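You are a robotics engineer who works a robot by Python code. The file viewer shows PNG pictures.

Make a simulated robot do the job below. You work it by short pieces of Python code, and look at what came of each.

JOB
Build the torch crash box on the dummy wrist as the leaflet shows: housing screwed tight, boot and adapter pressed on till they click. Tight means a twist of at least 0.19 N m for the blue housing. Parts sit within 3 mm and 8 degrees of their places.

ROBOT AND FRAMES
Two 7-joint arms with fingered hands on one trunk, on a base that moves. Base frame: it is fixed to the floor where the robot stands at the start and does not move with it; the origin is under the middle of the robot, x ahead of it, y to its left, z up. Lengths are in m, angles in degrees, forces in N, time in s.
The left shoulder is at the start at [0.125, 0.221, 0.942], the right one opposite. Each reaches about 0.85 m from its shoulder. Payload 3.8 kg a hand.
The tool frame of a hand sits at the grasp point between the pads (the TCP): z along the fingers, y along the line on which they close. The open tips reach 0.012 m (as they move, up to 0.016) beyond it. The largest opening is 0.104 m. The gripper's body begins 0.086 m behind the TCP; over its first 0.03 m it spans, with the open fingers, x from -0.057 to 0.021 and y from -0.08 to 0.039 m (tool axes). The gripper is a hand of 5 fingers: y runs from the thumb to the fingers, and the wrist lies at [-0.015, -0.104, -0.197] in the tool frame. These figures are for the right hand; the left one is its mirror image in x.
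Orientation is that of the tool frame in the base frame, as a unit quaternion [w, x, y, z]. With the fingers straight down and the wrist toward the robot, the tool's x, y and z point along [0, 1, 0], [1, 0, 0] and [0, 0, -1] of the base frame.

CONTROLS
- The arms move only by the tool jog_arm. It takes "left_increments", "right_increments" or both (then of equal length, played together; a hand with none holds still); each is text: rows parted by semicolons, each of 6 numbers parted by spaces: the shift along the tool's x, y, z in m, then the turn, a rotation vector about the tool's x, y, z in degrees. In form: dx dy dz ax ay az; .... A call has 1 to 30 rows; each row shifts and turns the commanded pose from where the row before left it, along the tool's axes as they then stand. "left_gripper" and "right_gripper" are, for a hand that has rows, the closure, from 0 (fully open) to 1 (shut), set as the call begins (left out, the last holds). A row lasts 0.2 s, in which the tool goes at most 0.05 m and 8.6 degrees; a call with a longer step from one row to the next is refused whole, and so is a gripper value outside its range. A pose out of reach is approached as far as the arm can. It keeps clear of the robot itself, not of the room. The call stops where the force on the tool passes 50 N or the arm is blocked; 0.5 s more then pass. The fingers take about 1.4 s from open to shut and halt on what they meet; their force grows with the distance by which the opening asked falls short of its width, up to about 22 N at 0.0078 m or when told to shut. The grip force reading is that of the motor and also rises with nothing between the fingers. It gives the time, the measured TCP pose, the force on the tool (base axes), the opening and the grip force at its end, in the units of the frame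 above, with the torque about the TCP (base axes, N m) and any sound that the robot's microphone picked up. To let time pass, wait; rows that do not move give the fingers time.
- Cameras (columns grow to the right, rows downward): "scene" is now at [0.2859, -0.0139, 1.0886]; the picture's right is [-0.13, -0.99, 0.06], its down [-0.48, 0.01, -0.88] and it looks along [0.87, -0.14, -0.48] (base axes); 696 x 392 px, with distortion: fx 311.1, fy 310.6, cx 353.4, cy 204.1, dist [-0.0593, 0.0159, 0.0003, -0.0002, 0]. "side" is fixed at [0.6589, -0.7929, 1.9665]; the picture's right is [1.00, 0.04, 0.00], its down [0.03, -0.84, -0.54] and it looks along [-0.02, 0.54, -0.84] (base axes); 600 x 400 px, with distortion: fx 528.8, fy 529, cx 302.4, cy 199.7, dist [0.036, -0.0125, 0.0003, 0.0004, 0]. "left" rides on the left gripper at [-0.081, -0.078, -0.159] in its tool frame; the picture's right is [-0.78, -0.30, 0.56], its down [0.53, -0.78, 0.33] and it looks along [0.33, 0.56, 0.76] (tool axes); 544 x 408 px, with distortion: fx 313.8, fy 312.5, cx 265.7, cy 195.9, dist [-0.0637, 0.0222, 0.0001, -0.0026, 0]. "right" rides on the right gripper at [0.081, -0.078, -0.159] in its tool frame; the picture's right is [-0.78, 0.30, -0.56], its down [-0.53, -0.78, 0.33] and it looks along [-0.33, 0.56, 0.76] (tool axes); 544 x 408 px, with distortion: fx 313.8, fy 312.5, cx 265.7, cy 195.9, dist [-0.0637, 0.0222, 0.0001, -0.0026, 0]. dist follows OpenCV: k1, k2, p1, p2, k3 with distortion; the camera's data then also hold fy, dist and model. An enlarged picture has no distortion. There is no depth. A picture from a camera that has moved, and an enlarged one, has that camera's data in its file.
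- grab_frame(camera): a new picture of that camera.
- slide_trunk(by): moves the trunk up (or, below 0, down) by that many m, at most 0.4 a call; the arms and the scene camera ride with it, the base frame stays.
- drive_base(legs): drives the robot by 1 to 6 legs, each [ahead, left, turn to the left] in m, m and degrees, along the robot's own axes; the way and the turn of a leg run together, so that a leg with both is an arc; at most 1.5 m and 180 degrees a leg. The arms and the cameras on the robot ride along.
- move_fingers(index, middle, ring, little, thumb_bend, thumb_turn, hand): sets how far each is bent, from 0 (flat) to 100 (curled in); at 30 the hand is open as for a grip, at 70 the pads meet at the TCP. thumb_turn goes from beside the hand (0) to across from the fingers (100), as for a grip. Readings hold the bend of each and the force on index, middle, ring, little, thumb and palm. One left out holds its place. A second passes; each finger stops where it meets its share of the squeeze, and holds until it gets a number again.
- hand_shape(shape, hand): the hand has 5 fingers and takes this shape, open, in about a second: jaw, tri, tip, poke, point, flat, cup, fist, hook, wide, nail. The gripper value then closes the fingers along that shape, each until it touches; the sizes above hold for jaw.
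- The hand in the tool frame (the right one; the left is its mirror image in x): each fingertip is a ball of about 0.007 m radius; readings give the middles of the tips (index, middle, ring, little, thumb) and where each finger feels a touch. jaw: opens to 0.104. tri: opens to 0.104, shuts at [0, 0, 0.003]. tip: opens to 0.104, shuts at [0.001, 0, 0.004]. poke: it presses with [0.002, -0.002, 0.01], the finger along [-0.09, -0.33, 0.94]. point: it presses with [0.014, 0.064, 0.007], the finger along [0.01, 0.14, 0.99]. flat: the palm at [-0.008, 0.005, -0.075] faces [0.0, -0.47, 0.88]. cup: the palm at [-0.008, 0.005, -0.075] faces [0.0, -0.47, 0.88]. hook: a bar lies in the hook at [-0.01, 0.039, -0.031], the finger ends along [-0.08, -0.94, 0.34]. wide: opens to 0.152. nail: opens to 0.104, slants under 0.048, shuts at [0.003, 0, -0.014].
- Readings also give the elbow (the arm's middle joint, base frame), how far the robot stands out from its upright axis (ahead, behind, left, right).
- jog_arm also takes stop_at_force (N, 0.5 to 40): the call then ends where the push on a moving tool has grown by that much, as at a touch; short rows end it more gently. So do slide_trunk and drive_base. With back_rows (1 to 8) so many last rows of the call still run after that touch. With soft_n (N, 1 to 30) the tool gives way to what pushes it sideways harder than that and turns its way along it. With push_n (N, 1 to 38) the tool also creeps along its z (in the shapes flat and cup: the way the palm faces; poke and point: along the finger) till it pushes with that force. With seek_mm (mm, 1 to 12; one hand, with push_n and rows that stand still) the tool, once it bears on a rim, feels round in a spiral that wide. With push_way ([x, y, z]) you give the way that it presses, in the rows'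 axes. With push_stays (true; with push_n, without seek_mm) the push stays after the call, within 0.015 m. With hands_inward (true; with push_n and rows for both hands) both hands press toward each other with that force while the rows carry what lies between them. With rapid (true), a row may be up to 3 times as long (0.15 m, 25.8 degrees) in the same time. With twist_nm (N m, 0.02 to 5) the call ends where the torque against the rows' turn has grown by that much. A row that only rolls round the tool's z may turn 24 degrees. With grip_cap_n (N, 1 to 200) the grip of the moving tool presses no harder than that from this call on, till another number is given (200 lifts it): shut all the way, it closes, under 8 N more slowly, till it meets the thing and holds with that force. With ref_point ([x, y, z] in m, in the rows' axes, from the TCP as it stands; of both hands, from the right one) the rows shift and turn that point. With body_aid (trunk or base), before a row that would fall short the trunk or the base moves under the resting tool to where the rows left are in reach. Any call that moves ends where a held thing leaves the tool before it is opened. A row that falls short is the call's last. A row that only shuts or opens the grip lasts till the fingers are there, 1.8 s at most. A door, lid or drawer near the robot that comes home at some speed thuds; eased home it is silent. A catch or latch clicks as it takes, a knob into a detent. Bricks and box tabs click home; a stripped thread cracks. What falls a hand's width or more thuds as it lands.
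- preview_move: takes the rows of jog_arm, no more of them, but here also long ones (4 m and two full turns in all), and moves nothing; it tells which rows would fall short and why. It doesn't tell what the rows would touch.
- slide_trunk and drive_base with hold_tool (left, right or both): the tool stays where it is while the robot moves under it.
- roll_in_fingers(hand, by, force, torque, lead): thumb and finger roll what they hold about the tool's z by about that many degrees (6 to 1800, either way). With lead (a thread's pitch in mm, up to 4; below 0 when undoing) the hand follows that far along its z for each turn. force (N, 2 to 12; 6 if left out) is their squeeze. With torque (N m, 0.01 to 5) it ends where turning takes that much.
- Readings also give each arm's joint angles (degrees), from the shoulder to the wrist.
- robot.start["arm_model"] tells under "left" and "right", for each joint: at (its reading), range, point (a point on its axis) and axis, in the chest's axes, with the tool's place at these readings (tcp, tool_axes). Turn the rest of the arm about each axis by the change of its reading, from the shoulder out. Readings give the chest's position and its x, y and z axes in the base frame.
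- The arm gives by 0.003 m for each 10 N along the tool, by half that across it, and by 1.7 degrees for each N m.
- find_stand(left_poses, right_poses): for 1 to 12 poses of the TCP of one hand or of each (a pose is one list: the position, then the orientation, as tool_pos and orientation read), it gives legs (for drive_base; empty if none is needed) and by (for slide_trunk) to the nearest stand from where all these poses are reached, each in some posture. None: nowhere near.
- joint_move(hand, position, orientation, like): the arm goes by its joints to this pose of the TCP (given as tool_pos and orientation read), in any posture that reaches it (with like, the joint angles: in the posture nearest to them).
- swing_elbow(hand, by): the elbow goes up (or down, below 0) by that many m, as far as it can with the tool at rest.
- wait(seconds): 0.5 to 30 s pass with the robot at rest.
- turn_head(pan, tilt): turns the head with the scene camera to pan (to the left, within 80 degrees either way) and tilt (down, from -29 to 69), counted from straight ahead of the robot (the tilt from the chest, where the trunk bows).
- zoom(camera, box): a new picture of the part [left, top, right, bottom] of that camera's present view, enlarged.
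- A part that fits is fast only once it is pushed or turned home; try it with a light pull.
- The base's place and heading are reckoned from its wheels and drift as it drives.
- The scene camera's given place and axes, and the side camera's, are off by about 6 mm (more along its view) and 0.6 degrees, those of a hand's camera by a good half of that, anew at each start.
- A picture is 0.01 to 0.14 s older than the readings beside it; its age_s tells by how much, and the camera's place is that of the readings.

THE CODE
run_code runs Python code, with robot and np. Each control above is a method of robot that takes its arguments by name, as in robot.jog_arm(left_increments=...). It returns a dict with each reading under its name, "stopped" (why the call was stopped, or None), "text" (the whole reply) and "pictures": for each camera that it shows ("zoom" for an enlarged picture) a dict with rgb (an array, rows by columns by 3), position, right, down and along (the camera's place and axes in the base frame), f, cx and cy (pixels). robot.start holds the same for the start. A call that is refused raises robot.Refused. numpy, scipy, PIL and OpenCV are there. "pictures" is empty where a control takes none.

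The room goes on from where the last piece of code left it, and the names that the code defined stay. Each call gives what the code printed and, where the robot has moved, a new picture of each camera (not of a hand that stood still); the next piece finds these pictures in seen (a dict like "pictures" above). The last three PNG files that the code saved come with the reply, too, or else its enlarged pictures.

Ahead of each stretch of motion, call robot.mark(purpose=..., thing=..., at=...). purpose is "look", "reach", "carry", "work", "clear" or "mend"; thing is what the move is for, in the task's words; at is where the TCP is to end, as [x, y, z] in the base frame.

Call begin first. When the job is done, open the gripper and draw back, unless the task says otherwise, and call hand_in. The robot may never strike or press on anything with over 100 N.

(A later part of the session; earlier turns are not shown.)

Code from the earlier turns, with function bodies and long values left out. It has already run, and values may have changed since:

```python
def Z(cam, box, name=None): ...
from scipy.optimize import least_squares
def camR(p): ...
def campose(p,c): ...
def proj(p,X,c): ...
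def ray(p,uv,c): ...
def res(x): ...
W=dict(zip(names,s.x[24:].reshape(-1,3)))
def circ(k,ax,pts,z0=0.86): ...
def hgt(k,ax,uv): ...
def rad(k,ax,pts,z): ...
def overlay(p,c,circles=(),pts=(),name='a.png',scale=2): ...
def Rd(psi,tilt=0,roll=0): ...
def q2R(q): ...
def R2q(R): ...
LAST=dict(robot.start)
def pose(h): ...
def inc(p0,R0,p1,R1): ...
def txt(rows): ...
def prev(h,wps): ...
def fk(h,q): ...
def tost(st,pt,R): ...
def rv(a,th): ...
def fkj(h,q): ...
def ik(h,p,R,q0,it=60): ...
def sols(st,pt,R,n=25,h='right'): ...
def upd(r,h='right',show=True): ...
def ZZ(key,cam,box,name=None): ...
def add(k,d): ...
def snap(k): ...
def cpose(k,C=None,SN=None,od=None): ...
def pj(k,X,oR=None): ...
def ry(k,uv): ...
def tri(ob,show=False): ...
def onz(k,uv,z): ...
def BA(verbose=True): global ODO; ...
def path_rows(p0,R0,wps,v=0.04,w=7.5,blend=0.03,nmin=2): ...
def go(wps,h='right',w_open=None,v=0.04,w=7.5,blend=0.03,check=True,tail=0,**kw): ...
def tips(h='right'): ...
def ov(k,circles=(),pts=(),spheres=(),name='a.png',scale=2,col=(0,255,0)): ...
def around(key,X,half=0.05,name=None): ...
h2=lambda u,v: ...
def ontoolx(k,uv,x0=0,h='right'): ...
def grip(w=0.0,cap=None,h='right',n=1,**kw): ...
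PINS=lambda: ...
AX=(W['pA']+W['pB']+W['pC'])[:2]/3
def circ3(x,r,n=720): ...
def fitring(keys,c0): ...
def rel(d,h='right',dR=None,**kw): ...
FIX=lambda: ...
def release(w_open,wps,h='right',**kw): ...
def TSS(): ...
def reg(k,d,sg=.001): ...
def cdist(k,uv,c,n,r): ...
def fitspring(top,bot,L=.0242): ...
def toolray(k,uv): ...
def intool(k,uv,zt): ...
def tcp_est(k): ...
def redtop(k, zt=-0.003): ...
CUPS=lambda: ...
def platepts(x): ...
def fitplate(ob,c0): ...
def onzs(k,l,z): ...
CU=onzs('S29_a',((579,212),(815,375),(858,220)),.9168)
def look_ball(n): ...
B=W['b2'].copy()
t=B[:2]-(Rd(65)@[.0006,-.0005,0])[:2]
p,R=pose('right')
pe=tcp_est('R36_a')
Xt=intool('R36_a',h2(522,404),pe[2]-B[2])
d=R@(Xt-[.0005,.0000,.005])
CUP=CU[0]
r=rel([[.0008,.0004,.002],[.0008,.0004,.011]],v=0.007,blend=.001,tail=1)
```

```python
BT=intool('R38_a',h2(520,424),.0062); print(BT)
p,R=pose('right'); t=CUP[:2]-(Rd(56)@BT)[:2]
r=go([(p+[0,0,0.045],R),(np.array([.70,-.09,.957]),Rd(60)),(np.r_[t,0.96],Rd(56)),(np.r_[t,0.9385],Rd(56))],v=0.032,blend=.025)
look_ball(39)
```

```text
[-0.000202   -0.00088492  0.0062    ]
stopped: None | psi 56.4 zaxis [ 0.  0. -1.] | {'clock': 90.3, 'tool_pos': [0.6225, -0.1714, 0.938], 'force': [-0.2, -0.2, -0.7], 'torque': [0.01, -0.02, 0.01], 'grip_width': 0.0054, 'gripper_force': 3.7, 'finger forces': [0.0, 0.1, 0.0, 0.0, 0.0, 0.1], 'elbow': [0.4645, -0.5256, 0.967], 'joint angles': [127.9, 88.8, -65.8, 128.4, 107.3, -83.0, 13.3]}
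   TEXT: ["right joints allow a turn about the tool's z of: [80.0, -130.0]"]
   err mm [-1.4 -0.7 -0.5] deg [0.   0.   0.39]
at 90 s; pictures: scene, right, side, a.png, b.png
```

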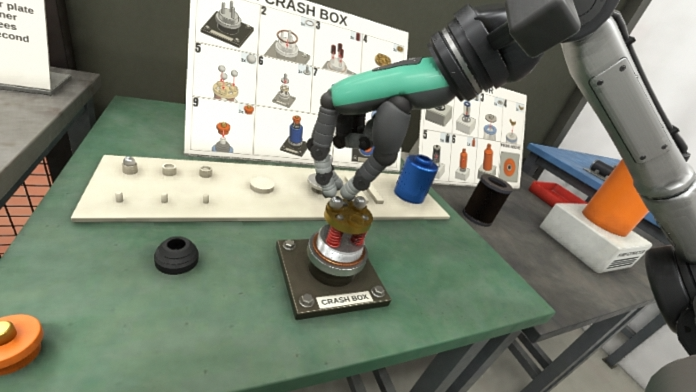

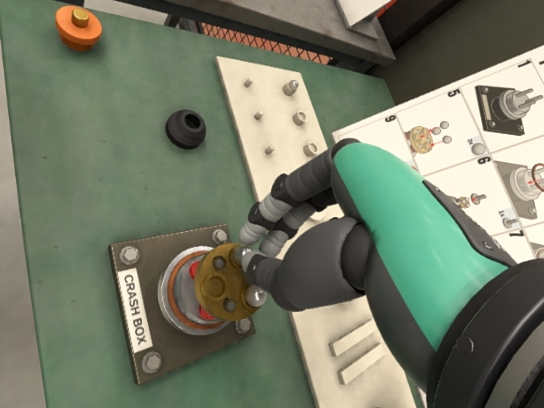

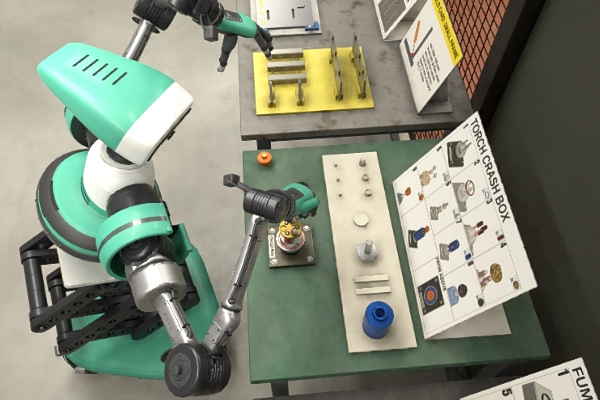

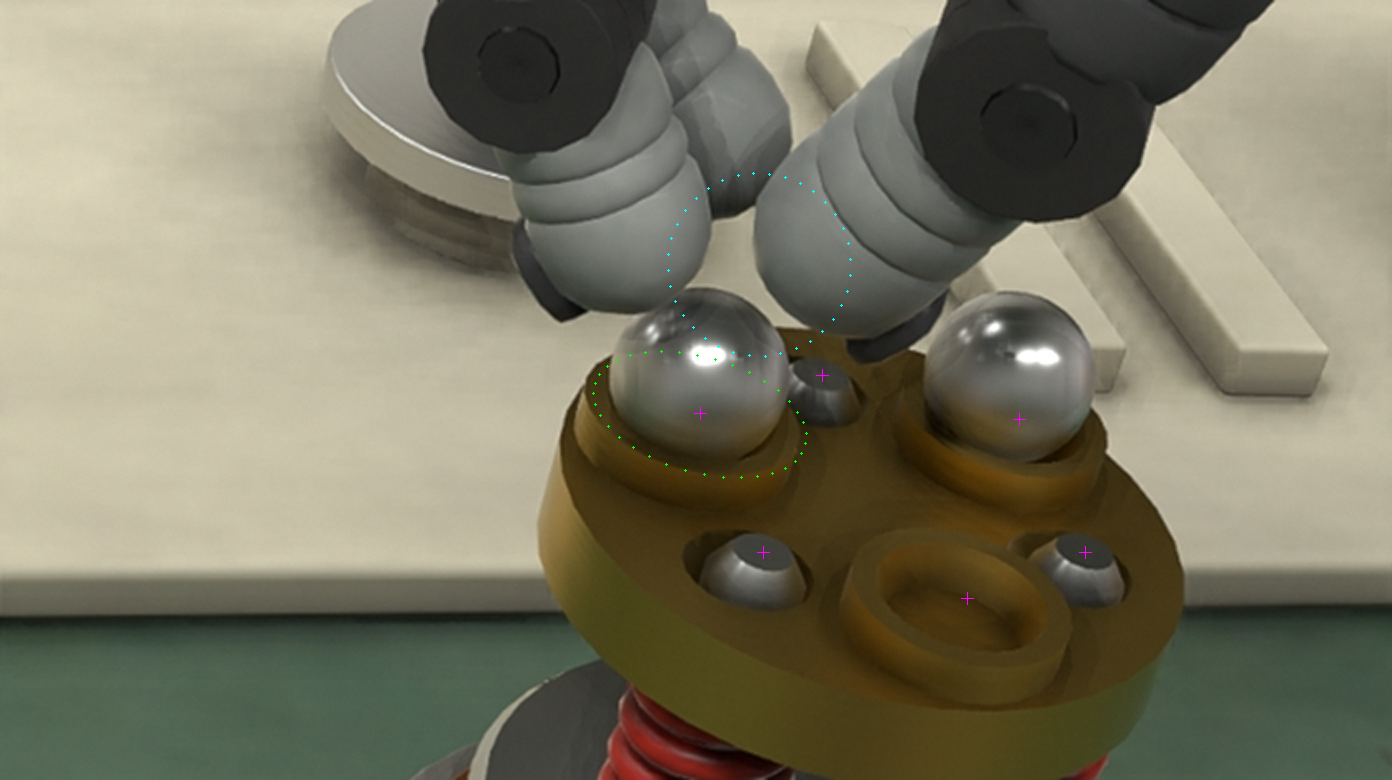

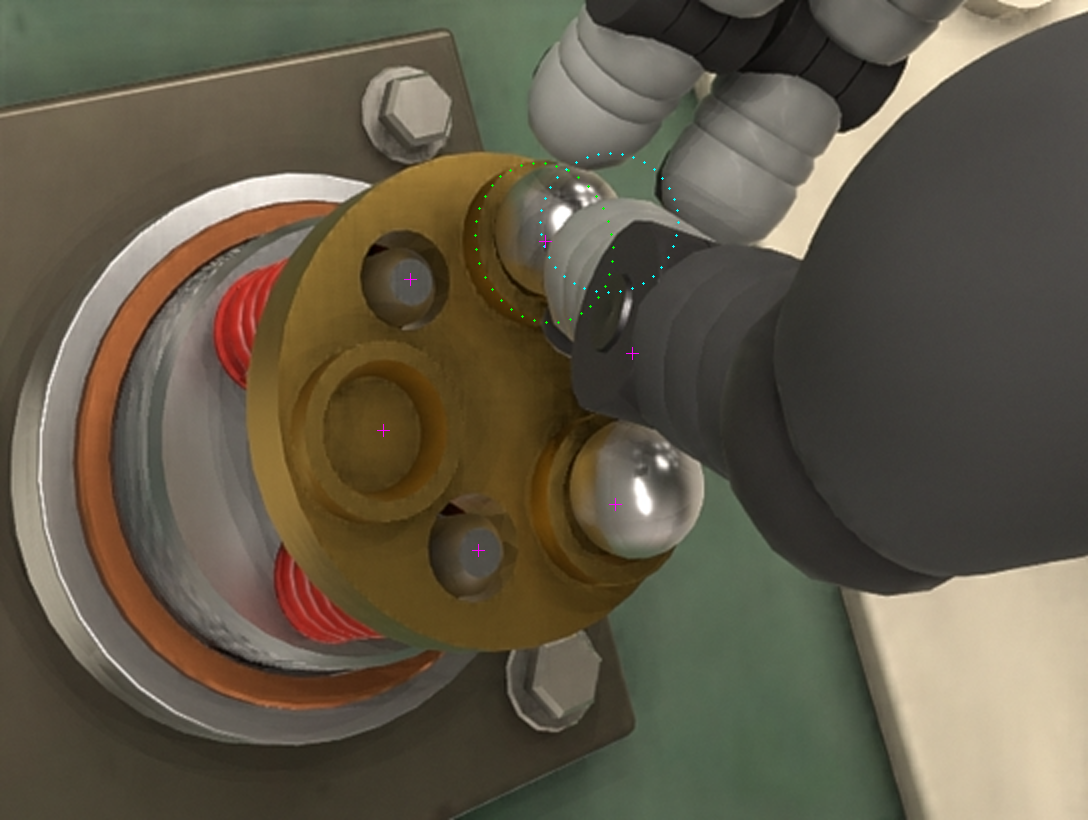

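```python
reg('S39_a',{'pA':h2(762,551),'pB':h2(1085,551),'pC':h2(822,374)},.0004)
reg('R39_a',{'pA':h2(411,279),'pB':h2(479,551)})
b=tri({'S39_a':h2(1010,377),'R39_a':h2(636,489)},True)
print('ball2',onz('S39_a',h2(700,376),b[2]),CU[0]); CU[1]=onz('S39_a',h2(960,595),.9168); print(CU[1],onz('R39_a',h2(384,430),.9168))
B=W['b1'].copy(); p,R=pose('right')
robot.mark(purpose='reach',thing='third steel ball',at=[B[0],B[1],0.8465])
t=B[:2]-(Rd(76)@[.0006,-.0003,0])[:2]
r=go([(p+[0,0,.02],R),(np.r_[t-[.025,.03],0.945],Rd(76)),(np.r_[t,0.90],Rd(76)),(np.r_[t,0.863],Rd(76))],v=0.035,blend=.025,w_open=0.025)
around('S40_a',B+[0,0,.008],.03); ov('S40_a',[],[B],TSS()+[(*B,.007)],'a.png')
around('R40_a',B,.04); ov('R40_a',[],[B],TSS()+[(*B,.007)],'b.png')
around('S40_b',[*AX,.915],.03); ov('S40_b',[],PINS(),[(*c[:2],.9203,.007) for c in CU],'c.png')
```

```text
reg S39_a [ 0.   0.1 -0. ] [ 0.2  0.1 -0.   0.  -0.2 -0.1]
reg R39_a [-0.1 -0.1  0.1] [-0.2  0.1  0.2 -0.1]
[ 0.6277 -0.1983  0.9201] {'S39_a': [0.8, 0.7], 'R39_a': [0.4, -0.7]}
ball2 [ 0.62371018 -0.17081279  0.92011751] [ 0.62359658 -0.17158648  0.9168    ]
[ 0.60172593 -0.18772241  0.9168    ] [ 0.60152957 -0.18811621  0.9168    ]
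stopped: None | psi 75.6 zaxis [ 0.     0.002 -1.   ] | {'clock': 93.5, 'tool_pos': [0.8011, 0.0684, 0.863], 'force': [-0.4, 0.4, -0.4], 'torque': [0.0, 0.0, 0.0], 'grip_width': 0.0253, 'gripper_force': 0.1, 'finger forces': [0.0, 0.1, 0.0, 0.1, 0.0, 0.0], 'elbow': [0.6074, -0.2979, 0.9773], 'joint angles': [120.3, 35.3, -79.5, 69.9, 100.1, -69.1, -16.2]}
   TEXT: ["right joints allow a turn about the tool's z of: [140.0, -40.0]"]
   err mm [ 3.3 -0.9  0. ] deg [ 0.11 -0.01 -0.36]
at 94 s; pictures: scene, right, side, a.png, b.png, c.png
```

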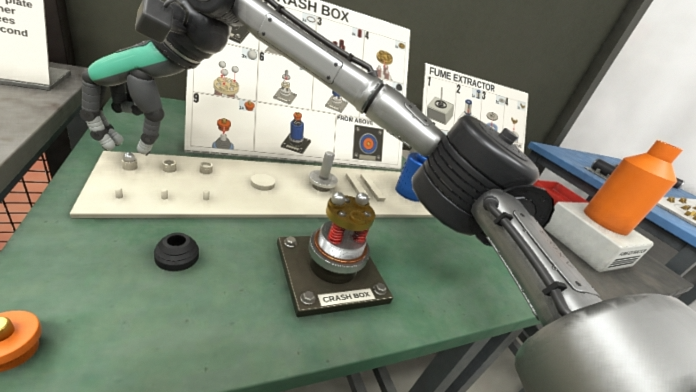

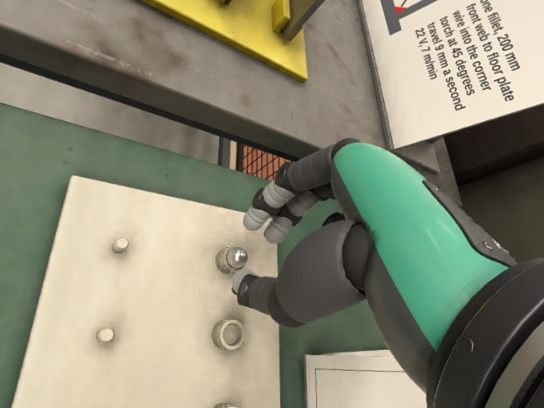

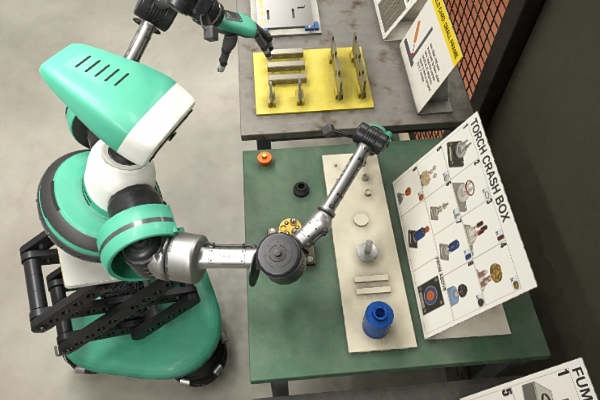

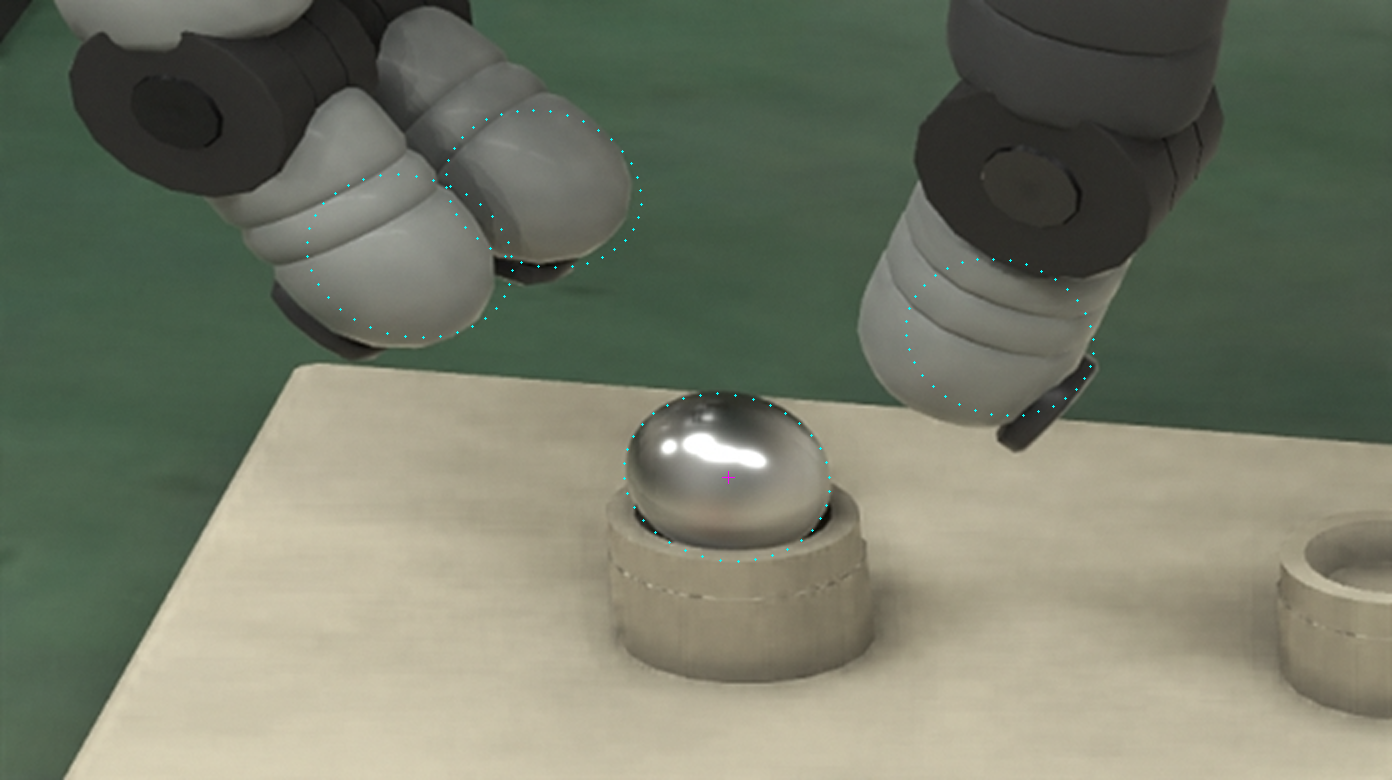

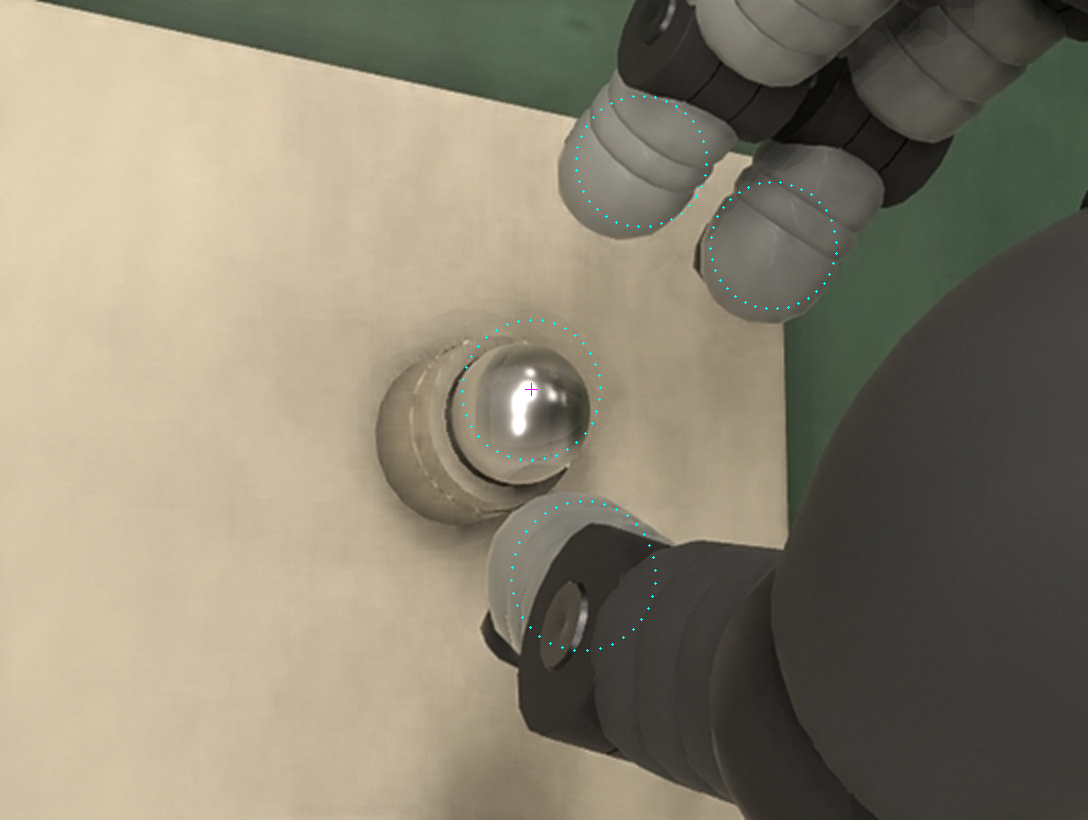

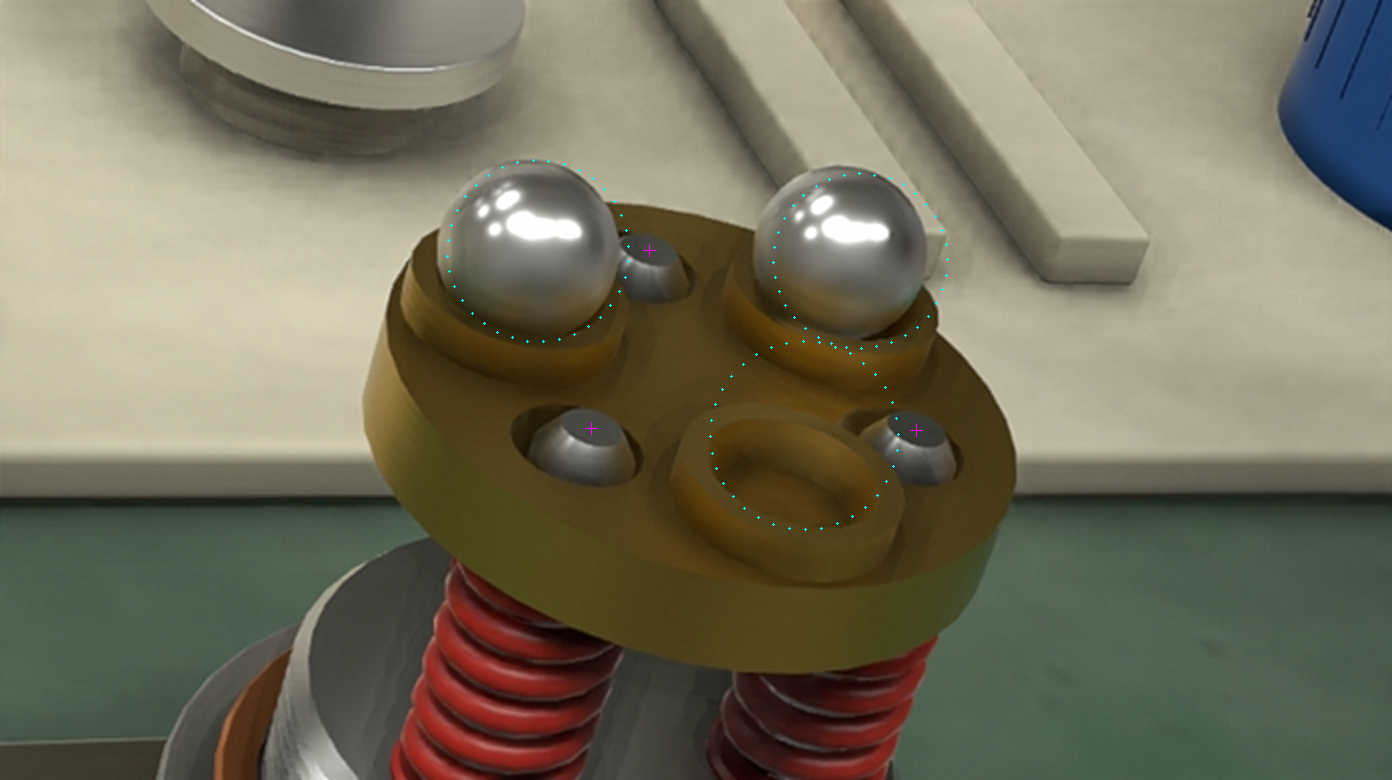

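```python
def handfix(kR,uvR,X,kS=None,tipuv={}):
    p,R=pose('right'); pe=tcp_est(kR); o,d=toolray(kR,uvR); d=d/np.linalg.norm(d); FT=np.array(LAST['right_fingertips'])
    def f(x):
        v=R.T@(X-x)-o; r=[(v-d*(v@d))/.0003,(x-pe)/.0009]
        for i,uv in tipuv.items():
            oo,dd=ry(kS,uv); w=x+R@FT[i]-oo; r.append((w-dd*(w@dd))/.0006)
        return np.concatenate(r)
    x=least_squares(f,pe,x_scale=.001).x; print('tcp',np.round(x,4),'vs',np.round(pe,4),'in tool',np.round(R.T@(X-x),4)); return R.T@(X-x)
Xt=handfix('R40_a',h2(521,413),B,'S40_a',{0:h2(393,264),1:h2(534,183),4:h2(970,336)})
p,R=pose('right'); d=R@(Xt-[.0003,.0002,.0036]); print(d)
r=rel([[d[0],d[1],-.004],d],v=0.007,blend=.003,stop_at_force=3)
around('S41_a',B,.025); ov('S41_a',[],[B],TSS()+[(*B,.007)],'a.png')
around('R41_a',B,.035); ov('R41_a',[],[B],[],'b.png')
```

```text
tcp [0.8013 0.0705 0.8629] vs [0.801  0.0682 0.863 ] in tool [ 0.0037 -0.0023  0.02  ]
[-0.00387156 -0.00156862 -0.01639887]
stopped: None | psi 75.6 zaxis [ 0.     0.002 -1.   ] | {'clock': 94.9, 'tool_pos': [0.7959, 0.0666, 0.8483], 'force': [-0.9, -0.3, 0.5], 'torque': [0.02, 0.02, -0.02], 'grip_width': 0.0253, 'gripper_force': 0.2, 'finger forces': [0.1, 0.0, 0.0, 0.0, 0.0, 0.0], 'elbow': [0.6079, -0.3058, 0.9659], 'joint angles': [118.7, 36.9, -79.7, 73.1, 99.1, -67.6, -15.0]}
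   TEXT: ["right joints allow a turn about the tool's z of: [140.0, -50.0]"]
   err mm [-1.3 -0.2  1.7] deg [0. 0. 0.]
at 95 s; pictures: scene, right, side, a.png, b.png
```

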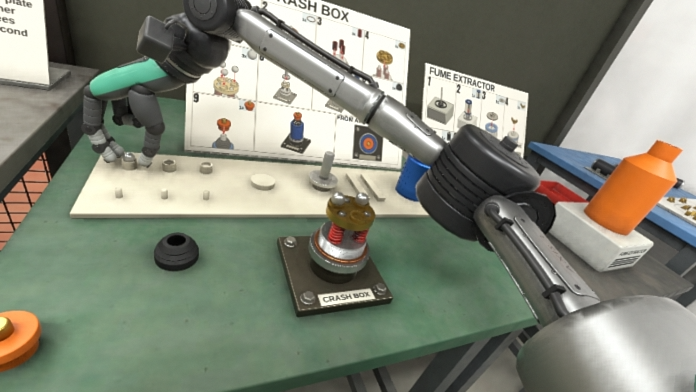

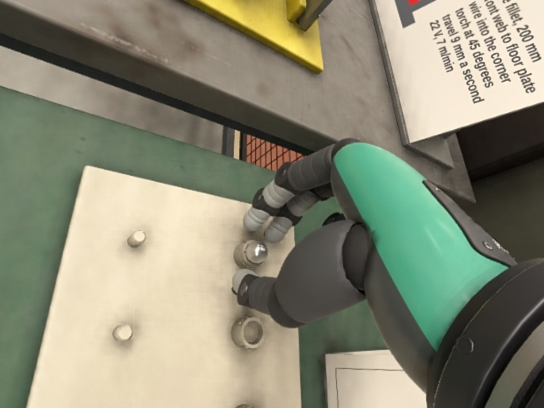

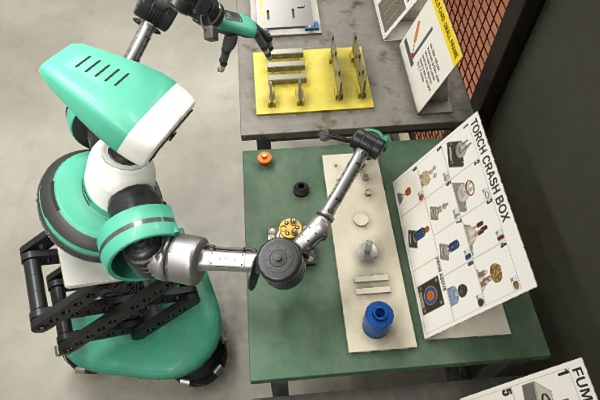

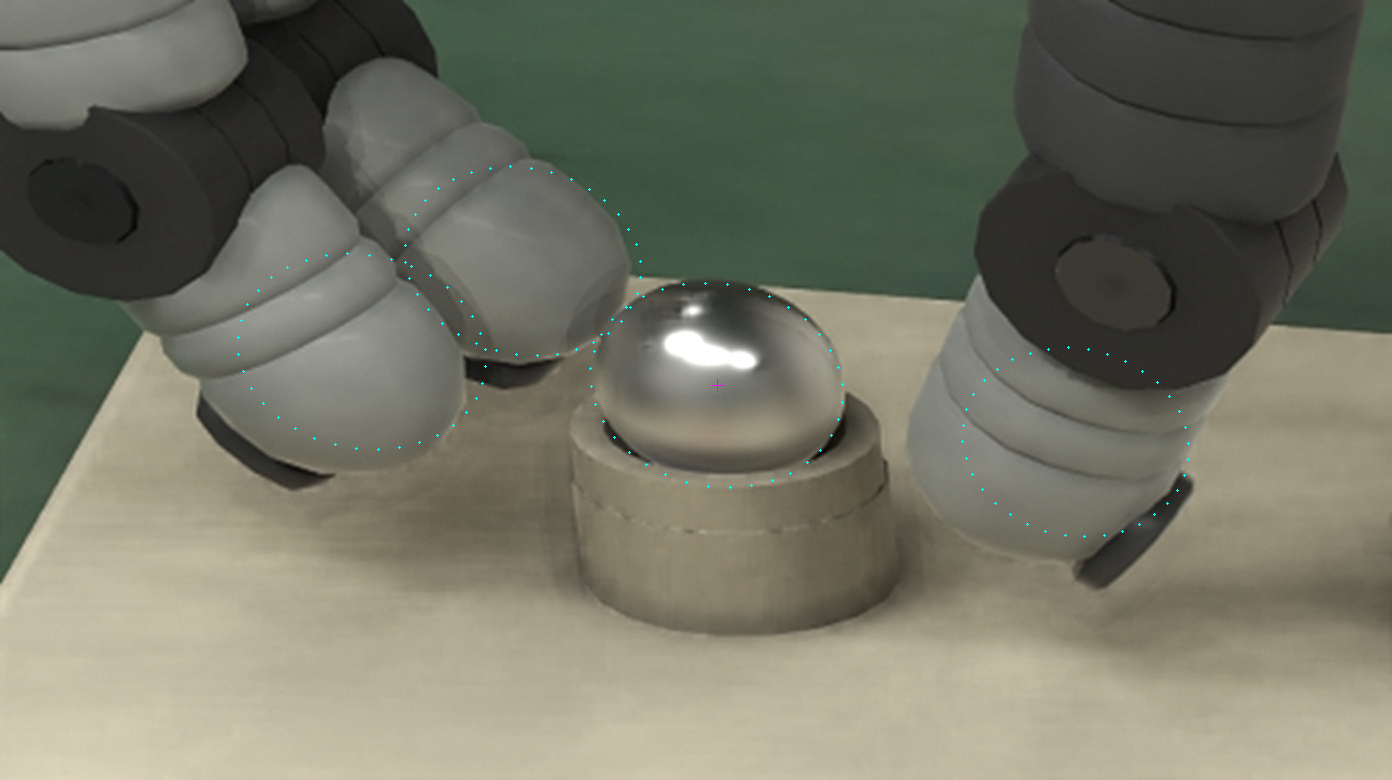

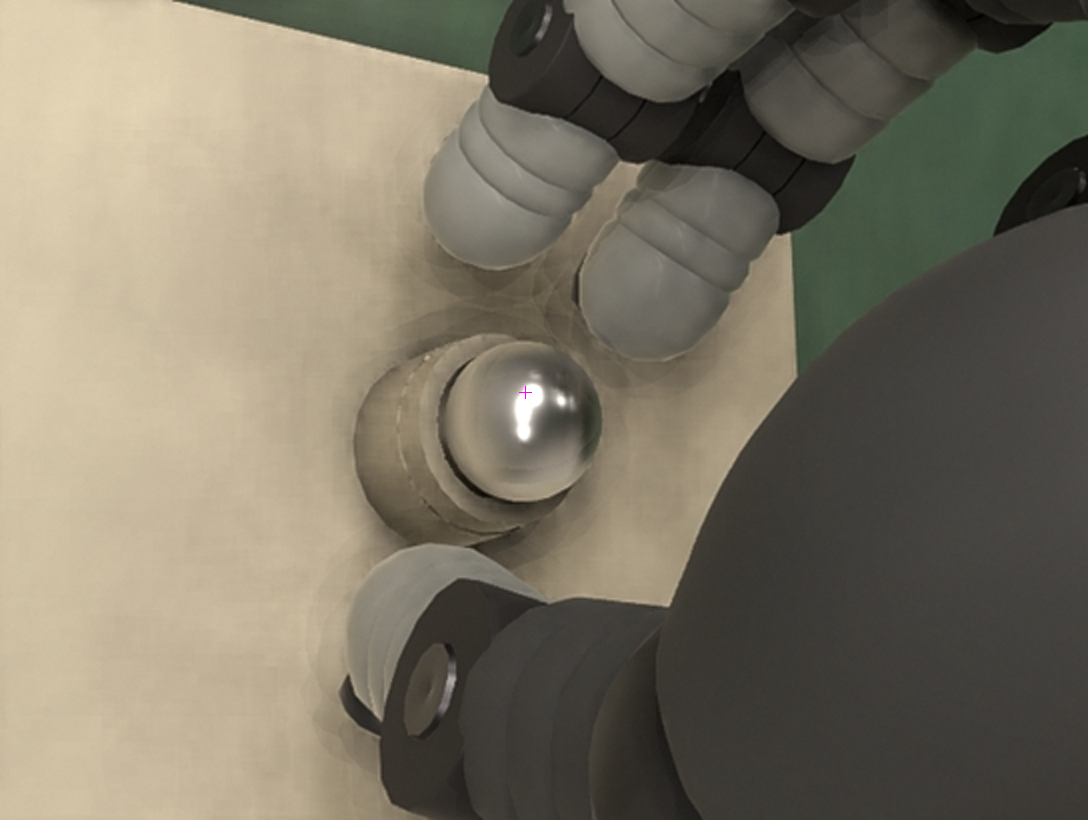

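```python
Xt=handfix('R41_a',h2(522,420),B,'S41_a',{0:h2(342,372),1:h2(513,268),4:h2(1040,452)})
print(LAST['right_fingertips'])
print('earlier grips, along the camera ray:',intool('R31_a',h2(511,417),Xt[2]),intool('R37_a',h2(515,416),Xt[2]),intool('R41_a',h2(522,420),Xt[2]))
```

```text
tcp [0.796  0.0687 0.8475] vs [0.7961 0.0665 0.8481] in tool [-0.001   0.0008  0.0046]
[[0.009, 0.0192, 0.0032], [-0.0087, 0.02, 0.0042], [-0.0255, -0.0069, -0.0555], [-0.0357, -0.0086, -0.0618], [-0.0001, -0.021, 0.0029]]
earlier grips, along the camera ray: [ 0.00231802 -0.0029975   0.00457389] [ 0.00078084 -0.00059527  0.00457389] [-1.01166854e-03 -3.12063170e-05  4.57388632e-03]
at 95 s; pictures: none, as the robot has not moved
```

```python
p,R=pose('right'); d=R@(Xt-[.0006,.0002,.0032]); print(d)
r=rel([d],v=0.004,stop_at_force=3)
r=grip(0.0,cap=3.5)
print(LAST['right_fingertips'])
around('S42_a',B,.025); ov('S42_a',[],[B],TSS()+[(*B,.007)],'a.png')
around('R42_a',B,.035); ov('R42_a',[],[B],[],'b.png')
```

```text
[ 0.00165853  0.00015278 -0.00137317]
stopped: None | psi 75.6 zaxis [-0.002  0.002 -1.   ] | {'clock': 95.7, 'tool_pos': [0.7972, 0.0684, 0.8464], 'force': [-0.4, -0.1, 0.0], 'torque': [-0.05, -0.04, 0.0], 'grip_width': 0.0253, 'gripper_force': 0.1, 'finger forces': [0.0, 0.1, 0.0, 0.1, 0.1, 0.0], 'elbow': [0.6049, -0.3039, 0.9676], 'joint angles': [118.5, 36.5, -79.7, 72.5, 99.1, -67.5, -15.3]}
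   TEXT: ["right joints allow a turn about the tool's z of: [140.0, -40.0]"]
   err mm [-0.4  1.6 -0.5] deg [0.01 0.11 0.  ]
stopped: None | psi 75.6 zaxis [ 0.     0.002 -1.   ] | {'clock': 97.2, 'tool_pos': [0.7971, 0.0683, 0.8468], 'force': [0.4, 1.2, 1.1], 'torque': [0.0, -0.02, -0.01], 'grip_width': 0.0079, 'gripper_force': 3.0, 'finger forces': [1.6, 2.0, 0.0, 0.0, 3.0, 0.0], 'elbow': [0.6067, -0.3019, 0.967], 'joint angles': [118.6, 36.6, -79.7, 72.5, 99.1, -67.5, -15.3]}
   TEXT: ["right joints allow a turn about the tool's z of: [140.0, -40.0]"]
[[0.0094, 0.0094, 0.0037], [-0.0089, 0.0104, 0.0042], [-0.0245, -0.0058, -0.0593], [-0.036, -0.0071, -0.0657], [0.0003, -0.0114, 0.0032]]
at 97 s; pictures: scene, right, side, a.png, b.png
```

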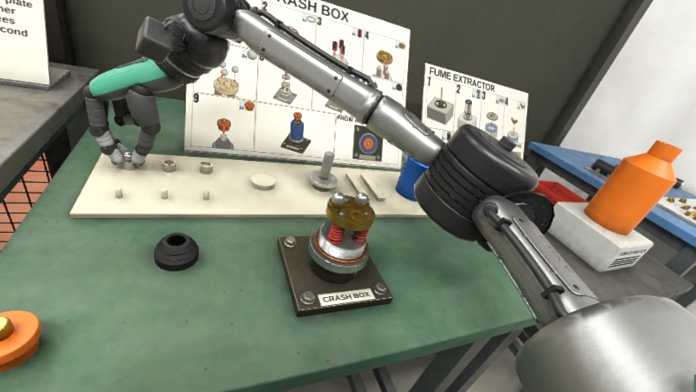

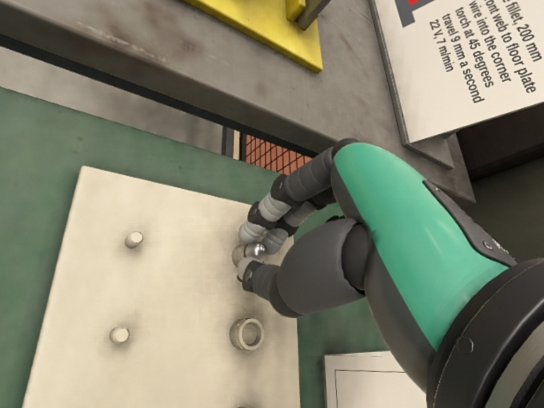

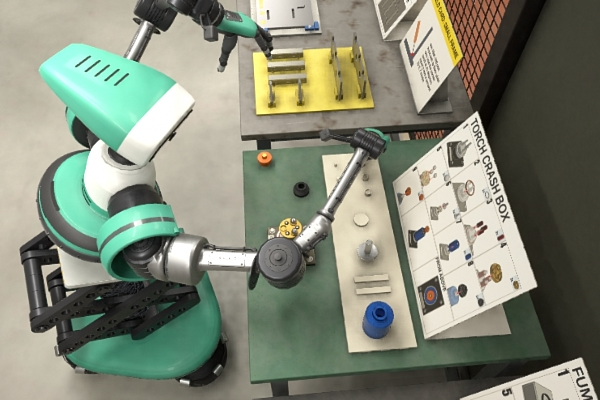

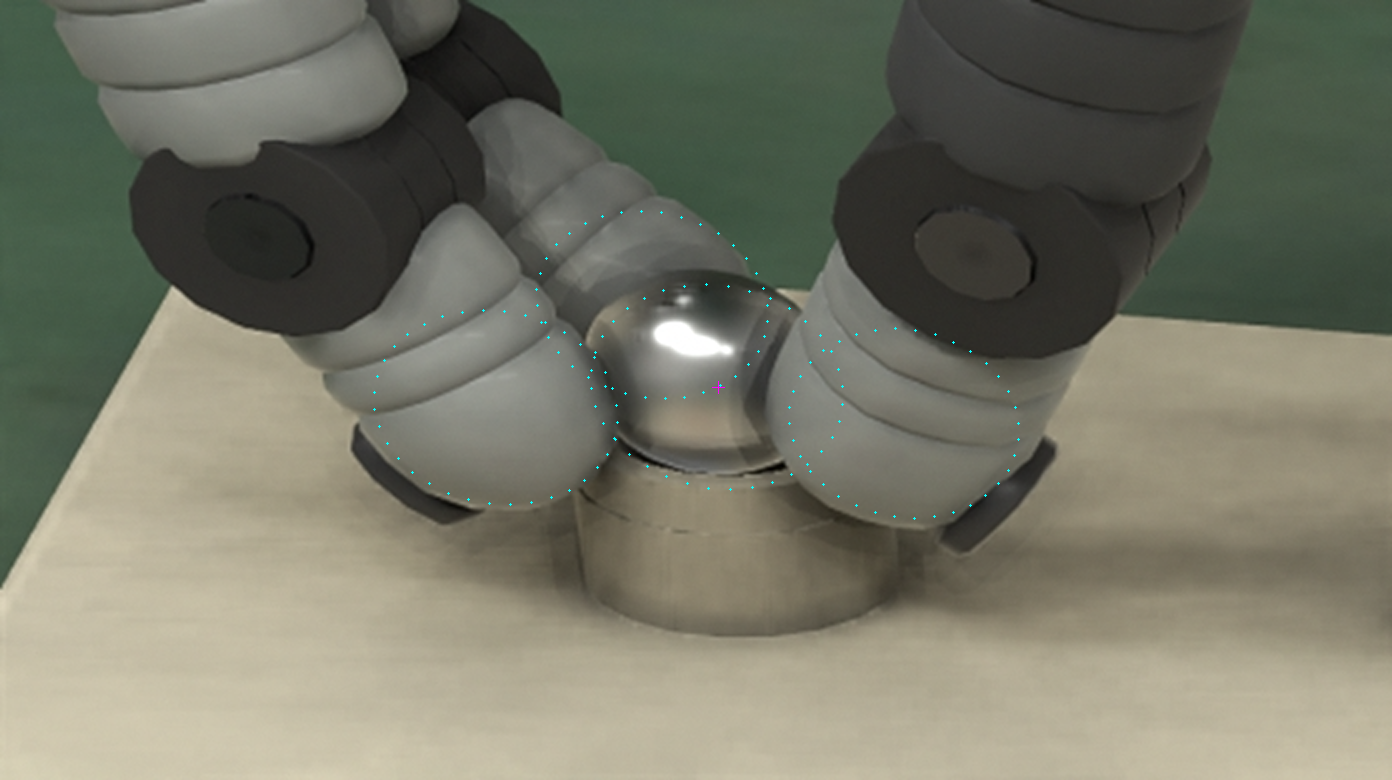

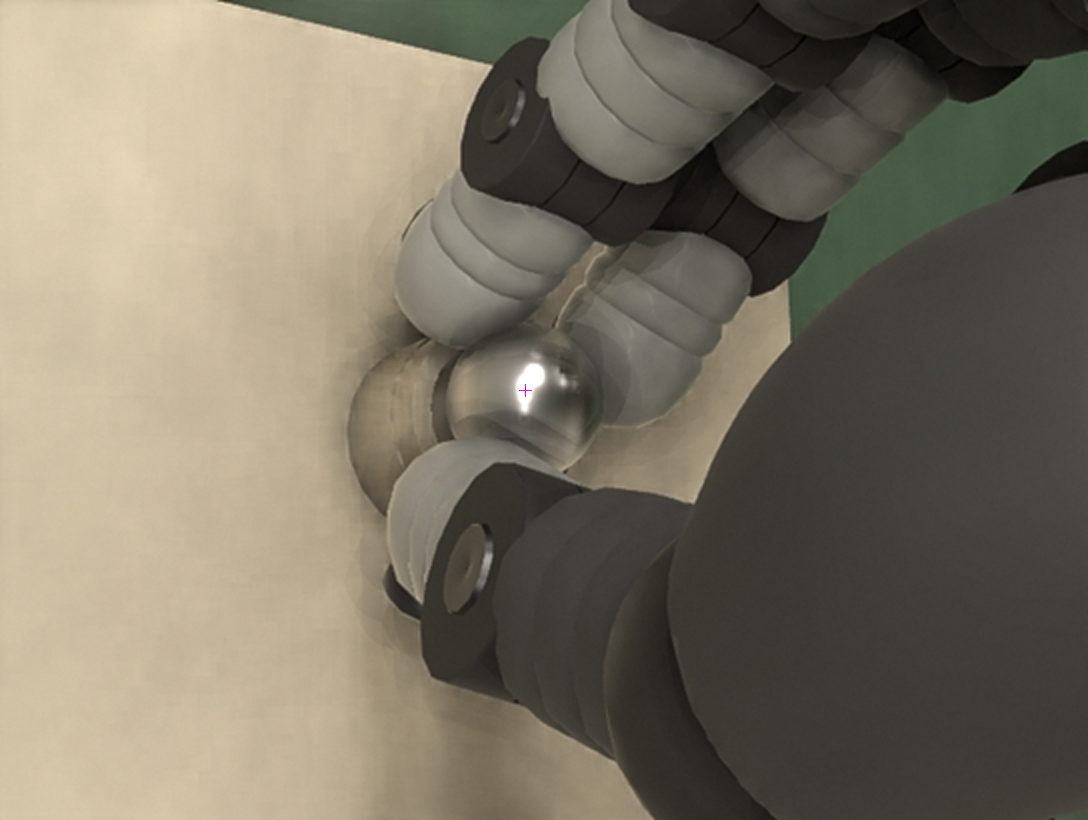

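```python
CUP=CU[1]
robot.mark(purpose='carry',thing='third steel ball into its cup',at=[CUP[0],CUP[1],0.925])
b0=intool('R42_a',h2(524,398),.003); print(b0)
r=rel([[0,0,.011]],v=0.007,tail=1)
print(LAST['right_fingertips'])
around('S43_a',B+[0,0,.008],.025); ov('S43_a',[],[B+[0,0,.01]],[],'a.png')
ZZ('R43_a','right',[215,215,305,285]); ov('R43_a',[],[],[],'b.png')
```

```text
[ 5.14620484e-05 -5.95357398e-04  3.00000000e-03]
stopped: None | psi 75.6 zaxis [-0.002  0.    -1.   ] | {'clock': 98.1, 'tool_pos': [0.7977, 0.0683, 0.8573], 'force': [-0.1, 0.3, 0.3], 'torque': [-0.04, -0.02, 0.01], 'grip_width': 0.0079, 'gripper_force': 3.8, 'finger forces': [1.2, 1.7, 0.0, 0.0, 2.6, 0.0], 'elbow': [0.6068, -0.2991, 0.9709], 'joint angles': [119.4, 36.0, -79.1, 71.7, 99.2, -68.7, -15.2]}
   TEXT: ["right joints allow a turn about the tool's z of: [140.0, -40.0]"]
   err mm [ 0.6  0.  -0.5] deg [-0.1   0.13  0.  ]
[[0.0094, 0.0094, 0.0037], [-0.0086, 0.0102, 0.0046], [-0.0249, -0.0062, -0.0605], [-0.0362, -0.0069, -0.0659], [0.0003, -0.0114, 0.0032]]
at 98 s; pictures: scene, right, side, a.png, b.png
```

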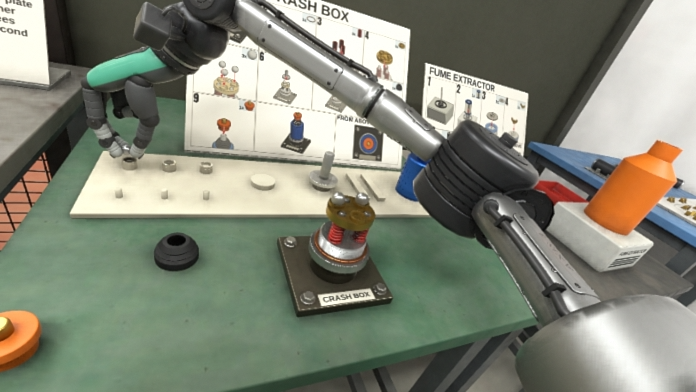

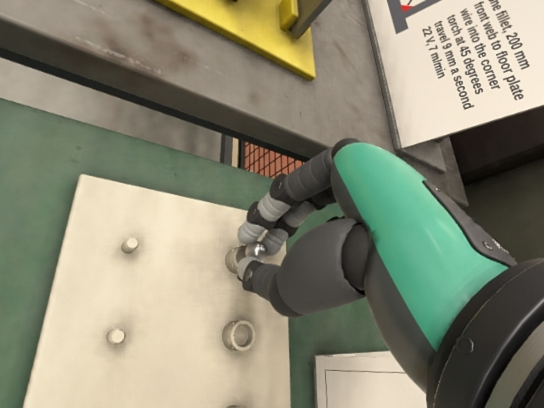

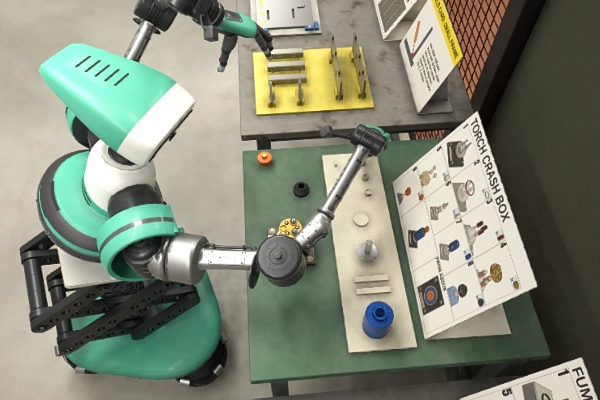

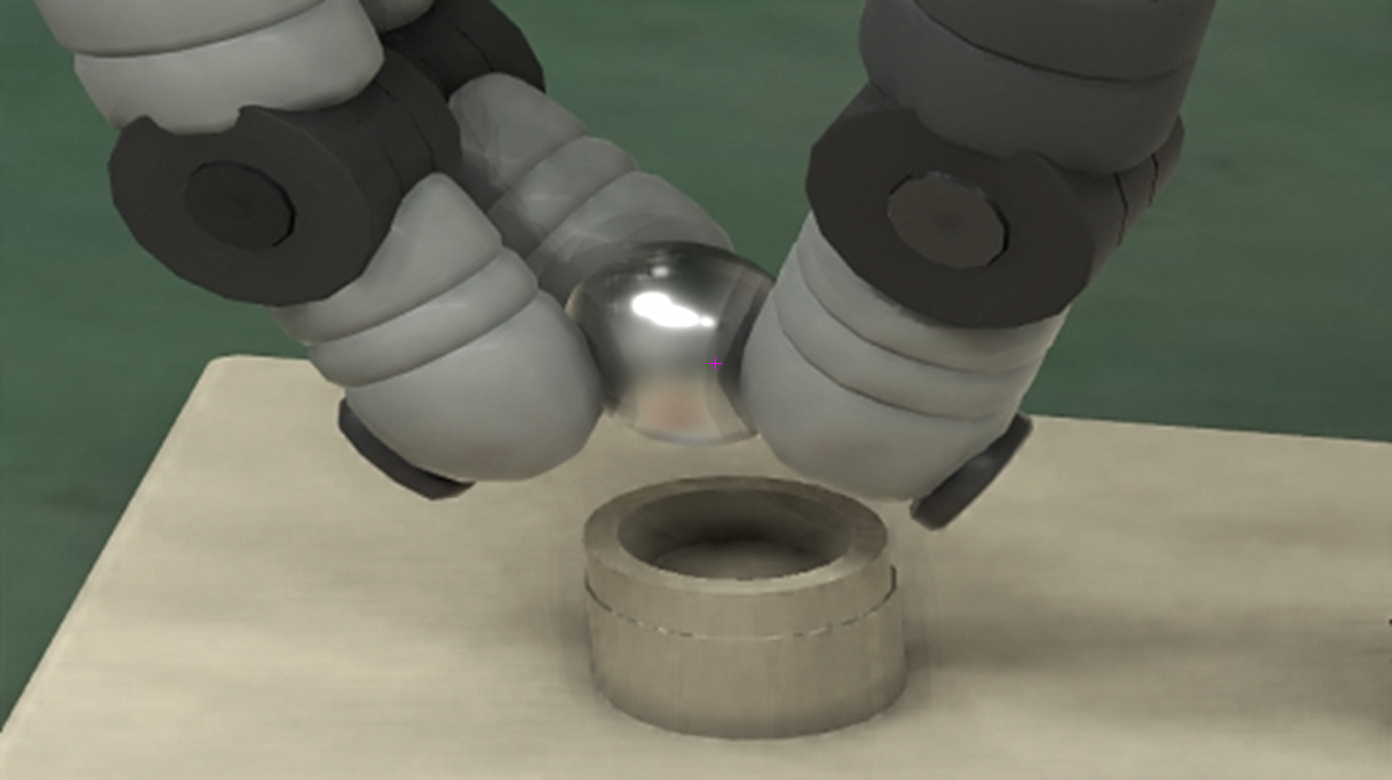

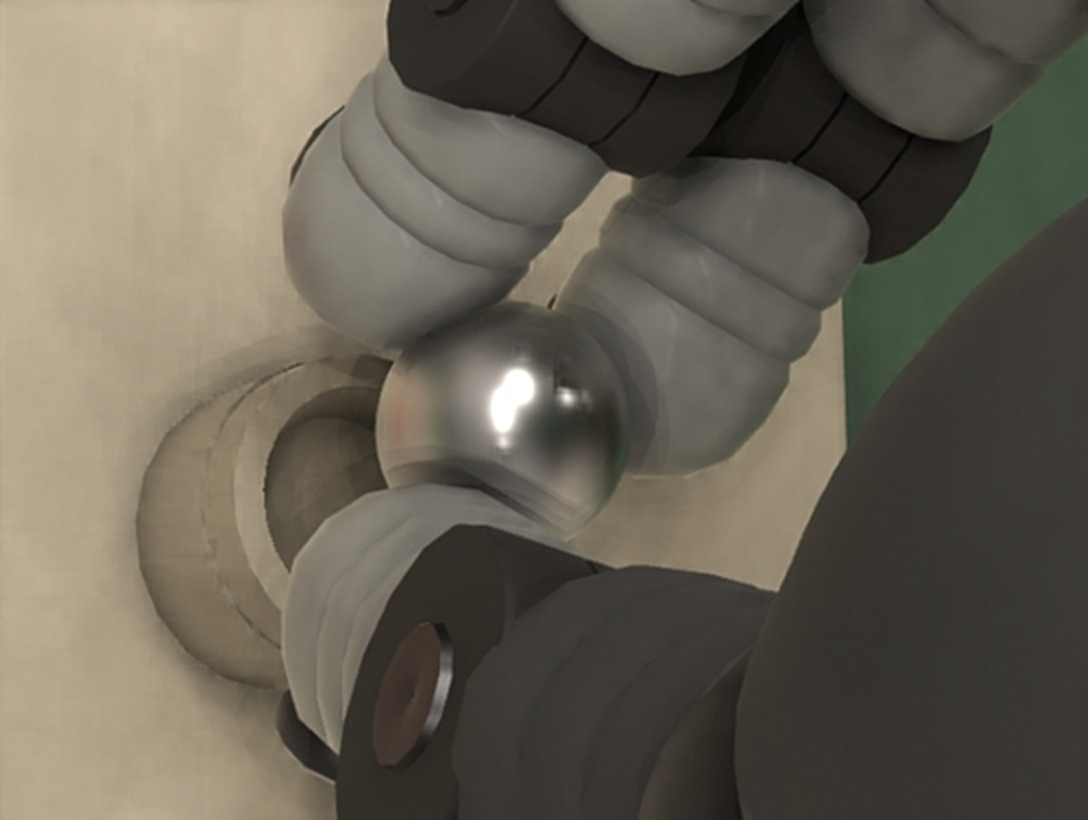

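```python
BT=intool('R43_a',h2(501,426),.003); print(BT)
p,R=pose('right'); t=CUP[:2]-(Rd(94)@BT)[:2]
r=go([(p+[0,0,0.045],R),(np.array([.68,-.08,.958]),Rd(85)),(np.r_[t,0.962],Rd(94)),(np.r_[t,0.936],Rd(94))],v=0.034,blend=.022)
look_ball(44)
```

```text
[-1.92701568e-05 -6.96422573e-04  3.00000000e-03]
stopped: None | psi 94.1 zaxis [ 0.    -0.002 -1.   ] | {'clock': 101.3, 'tool_pos': [0.6035, -0.1871, 0.9375], 'force': [-0.5, 0.4, -0.9], 'torque': [-0.01, -0.02, -0.01], 'grip_width': 0.0079, 'gripper_force': 3.6, 'finger forces': [1.3, 1.5, 0.0, 0.1, 2.5, 0.0], 'elbow': [0.47, -0.5195, 0.9607], 'joint angles': [125.3, 88.0, -65.3, 119.4, 128.6, -88.1, -27.4]}
   TEXT: ["right joints allow a turn about the tool's z of: [100.0, -70.0]"]
   err mm [ 1.8 -0.1  1.5] deg [-0.11 -0.    0.13]
at 101 s; pictures: scene, right, side, a.png, b.png
```

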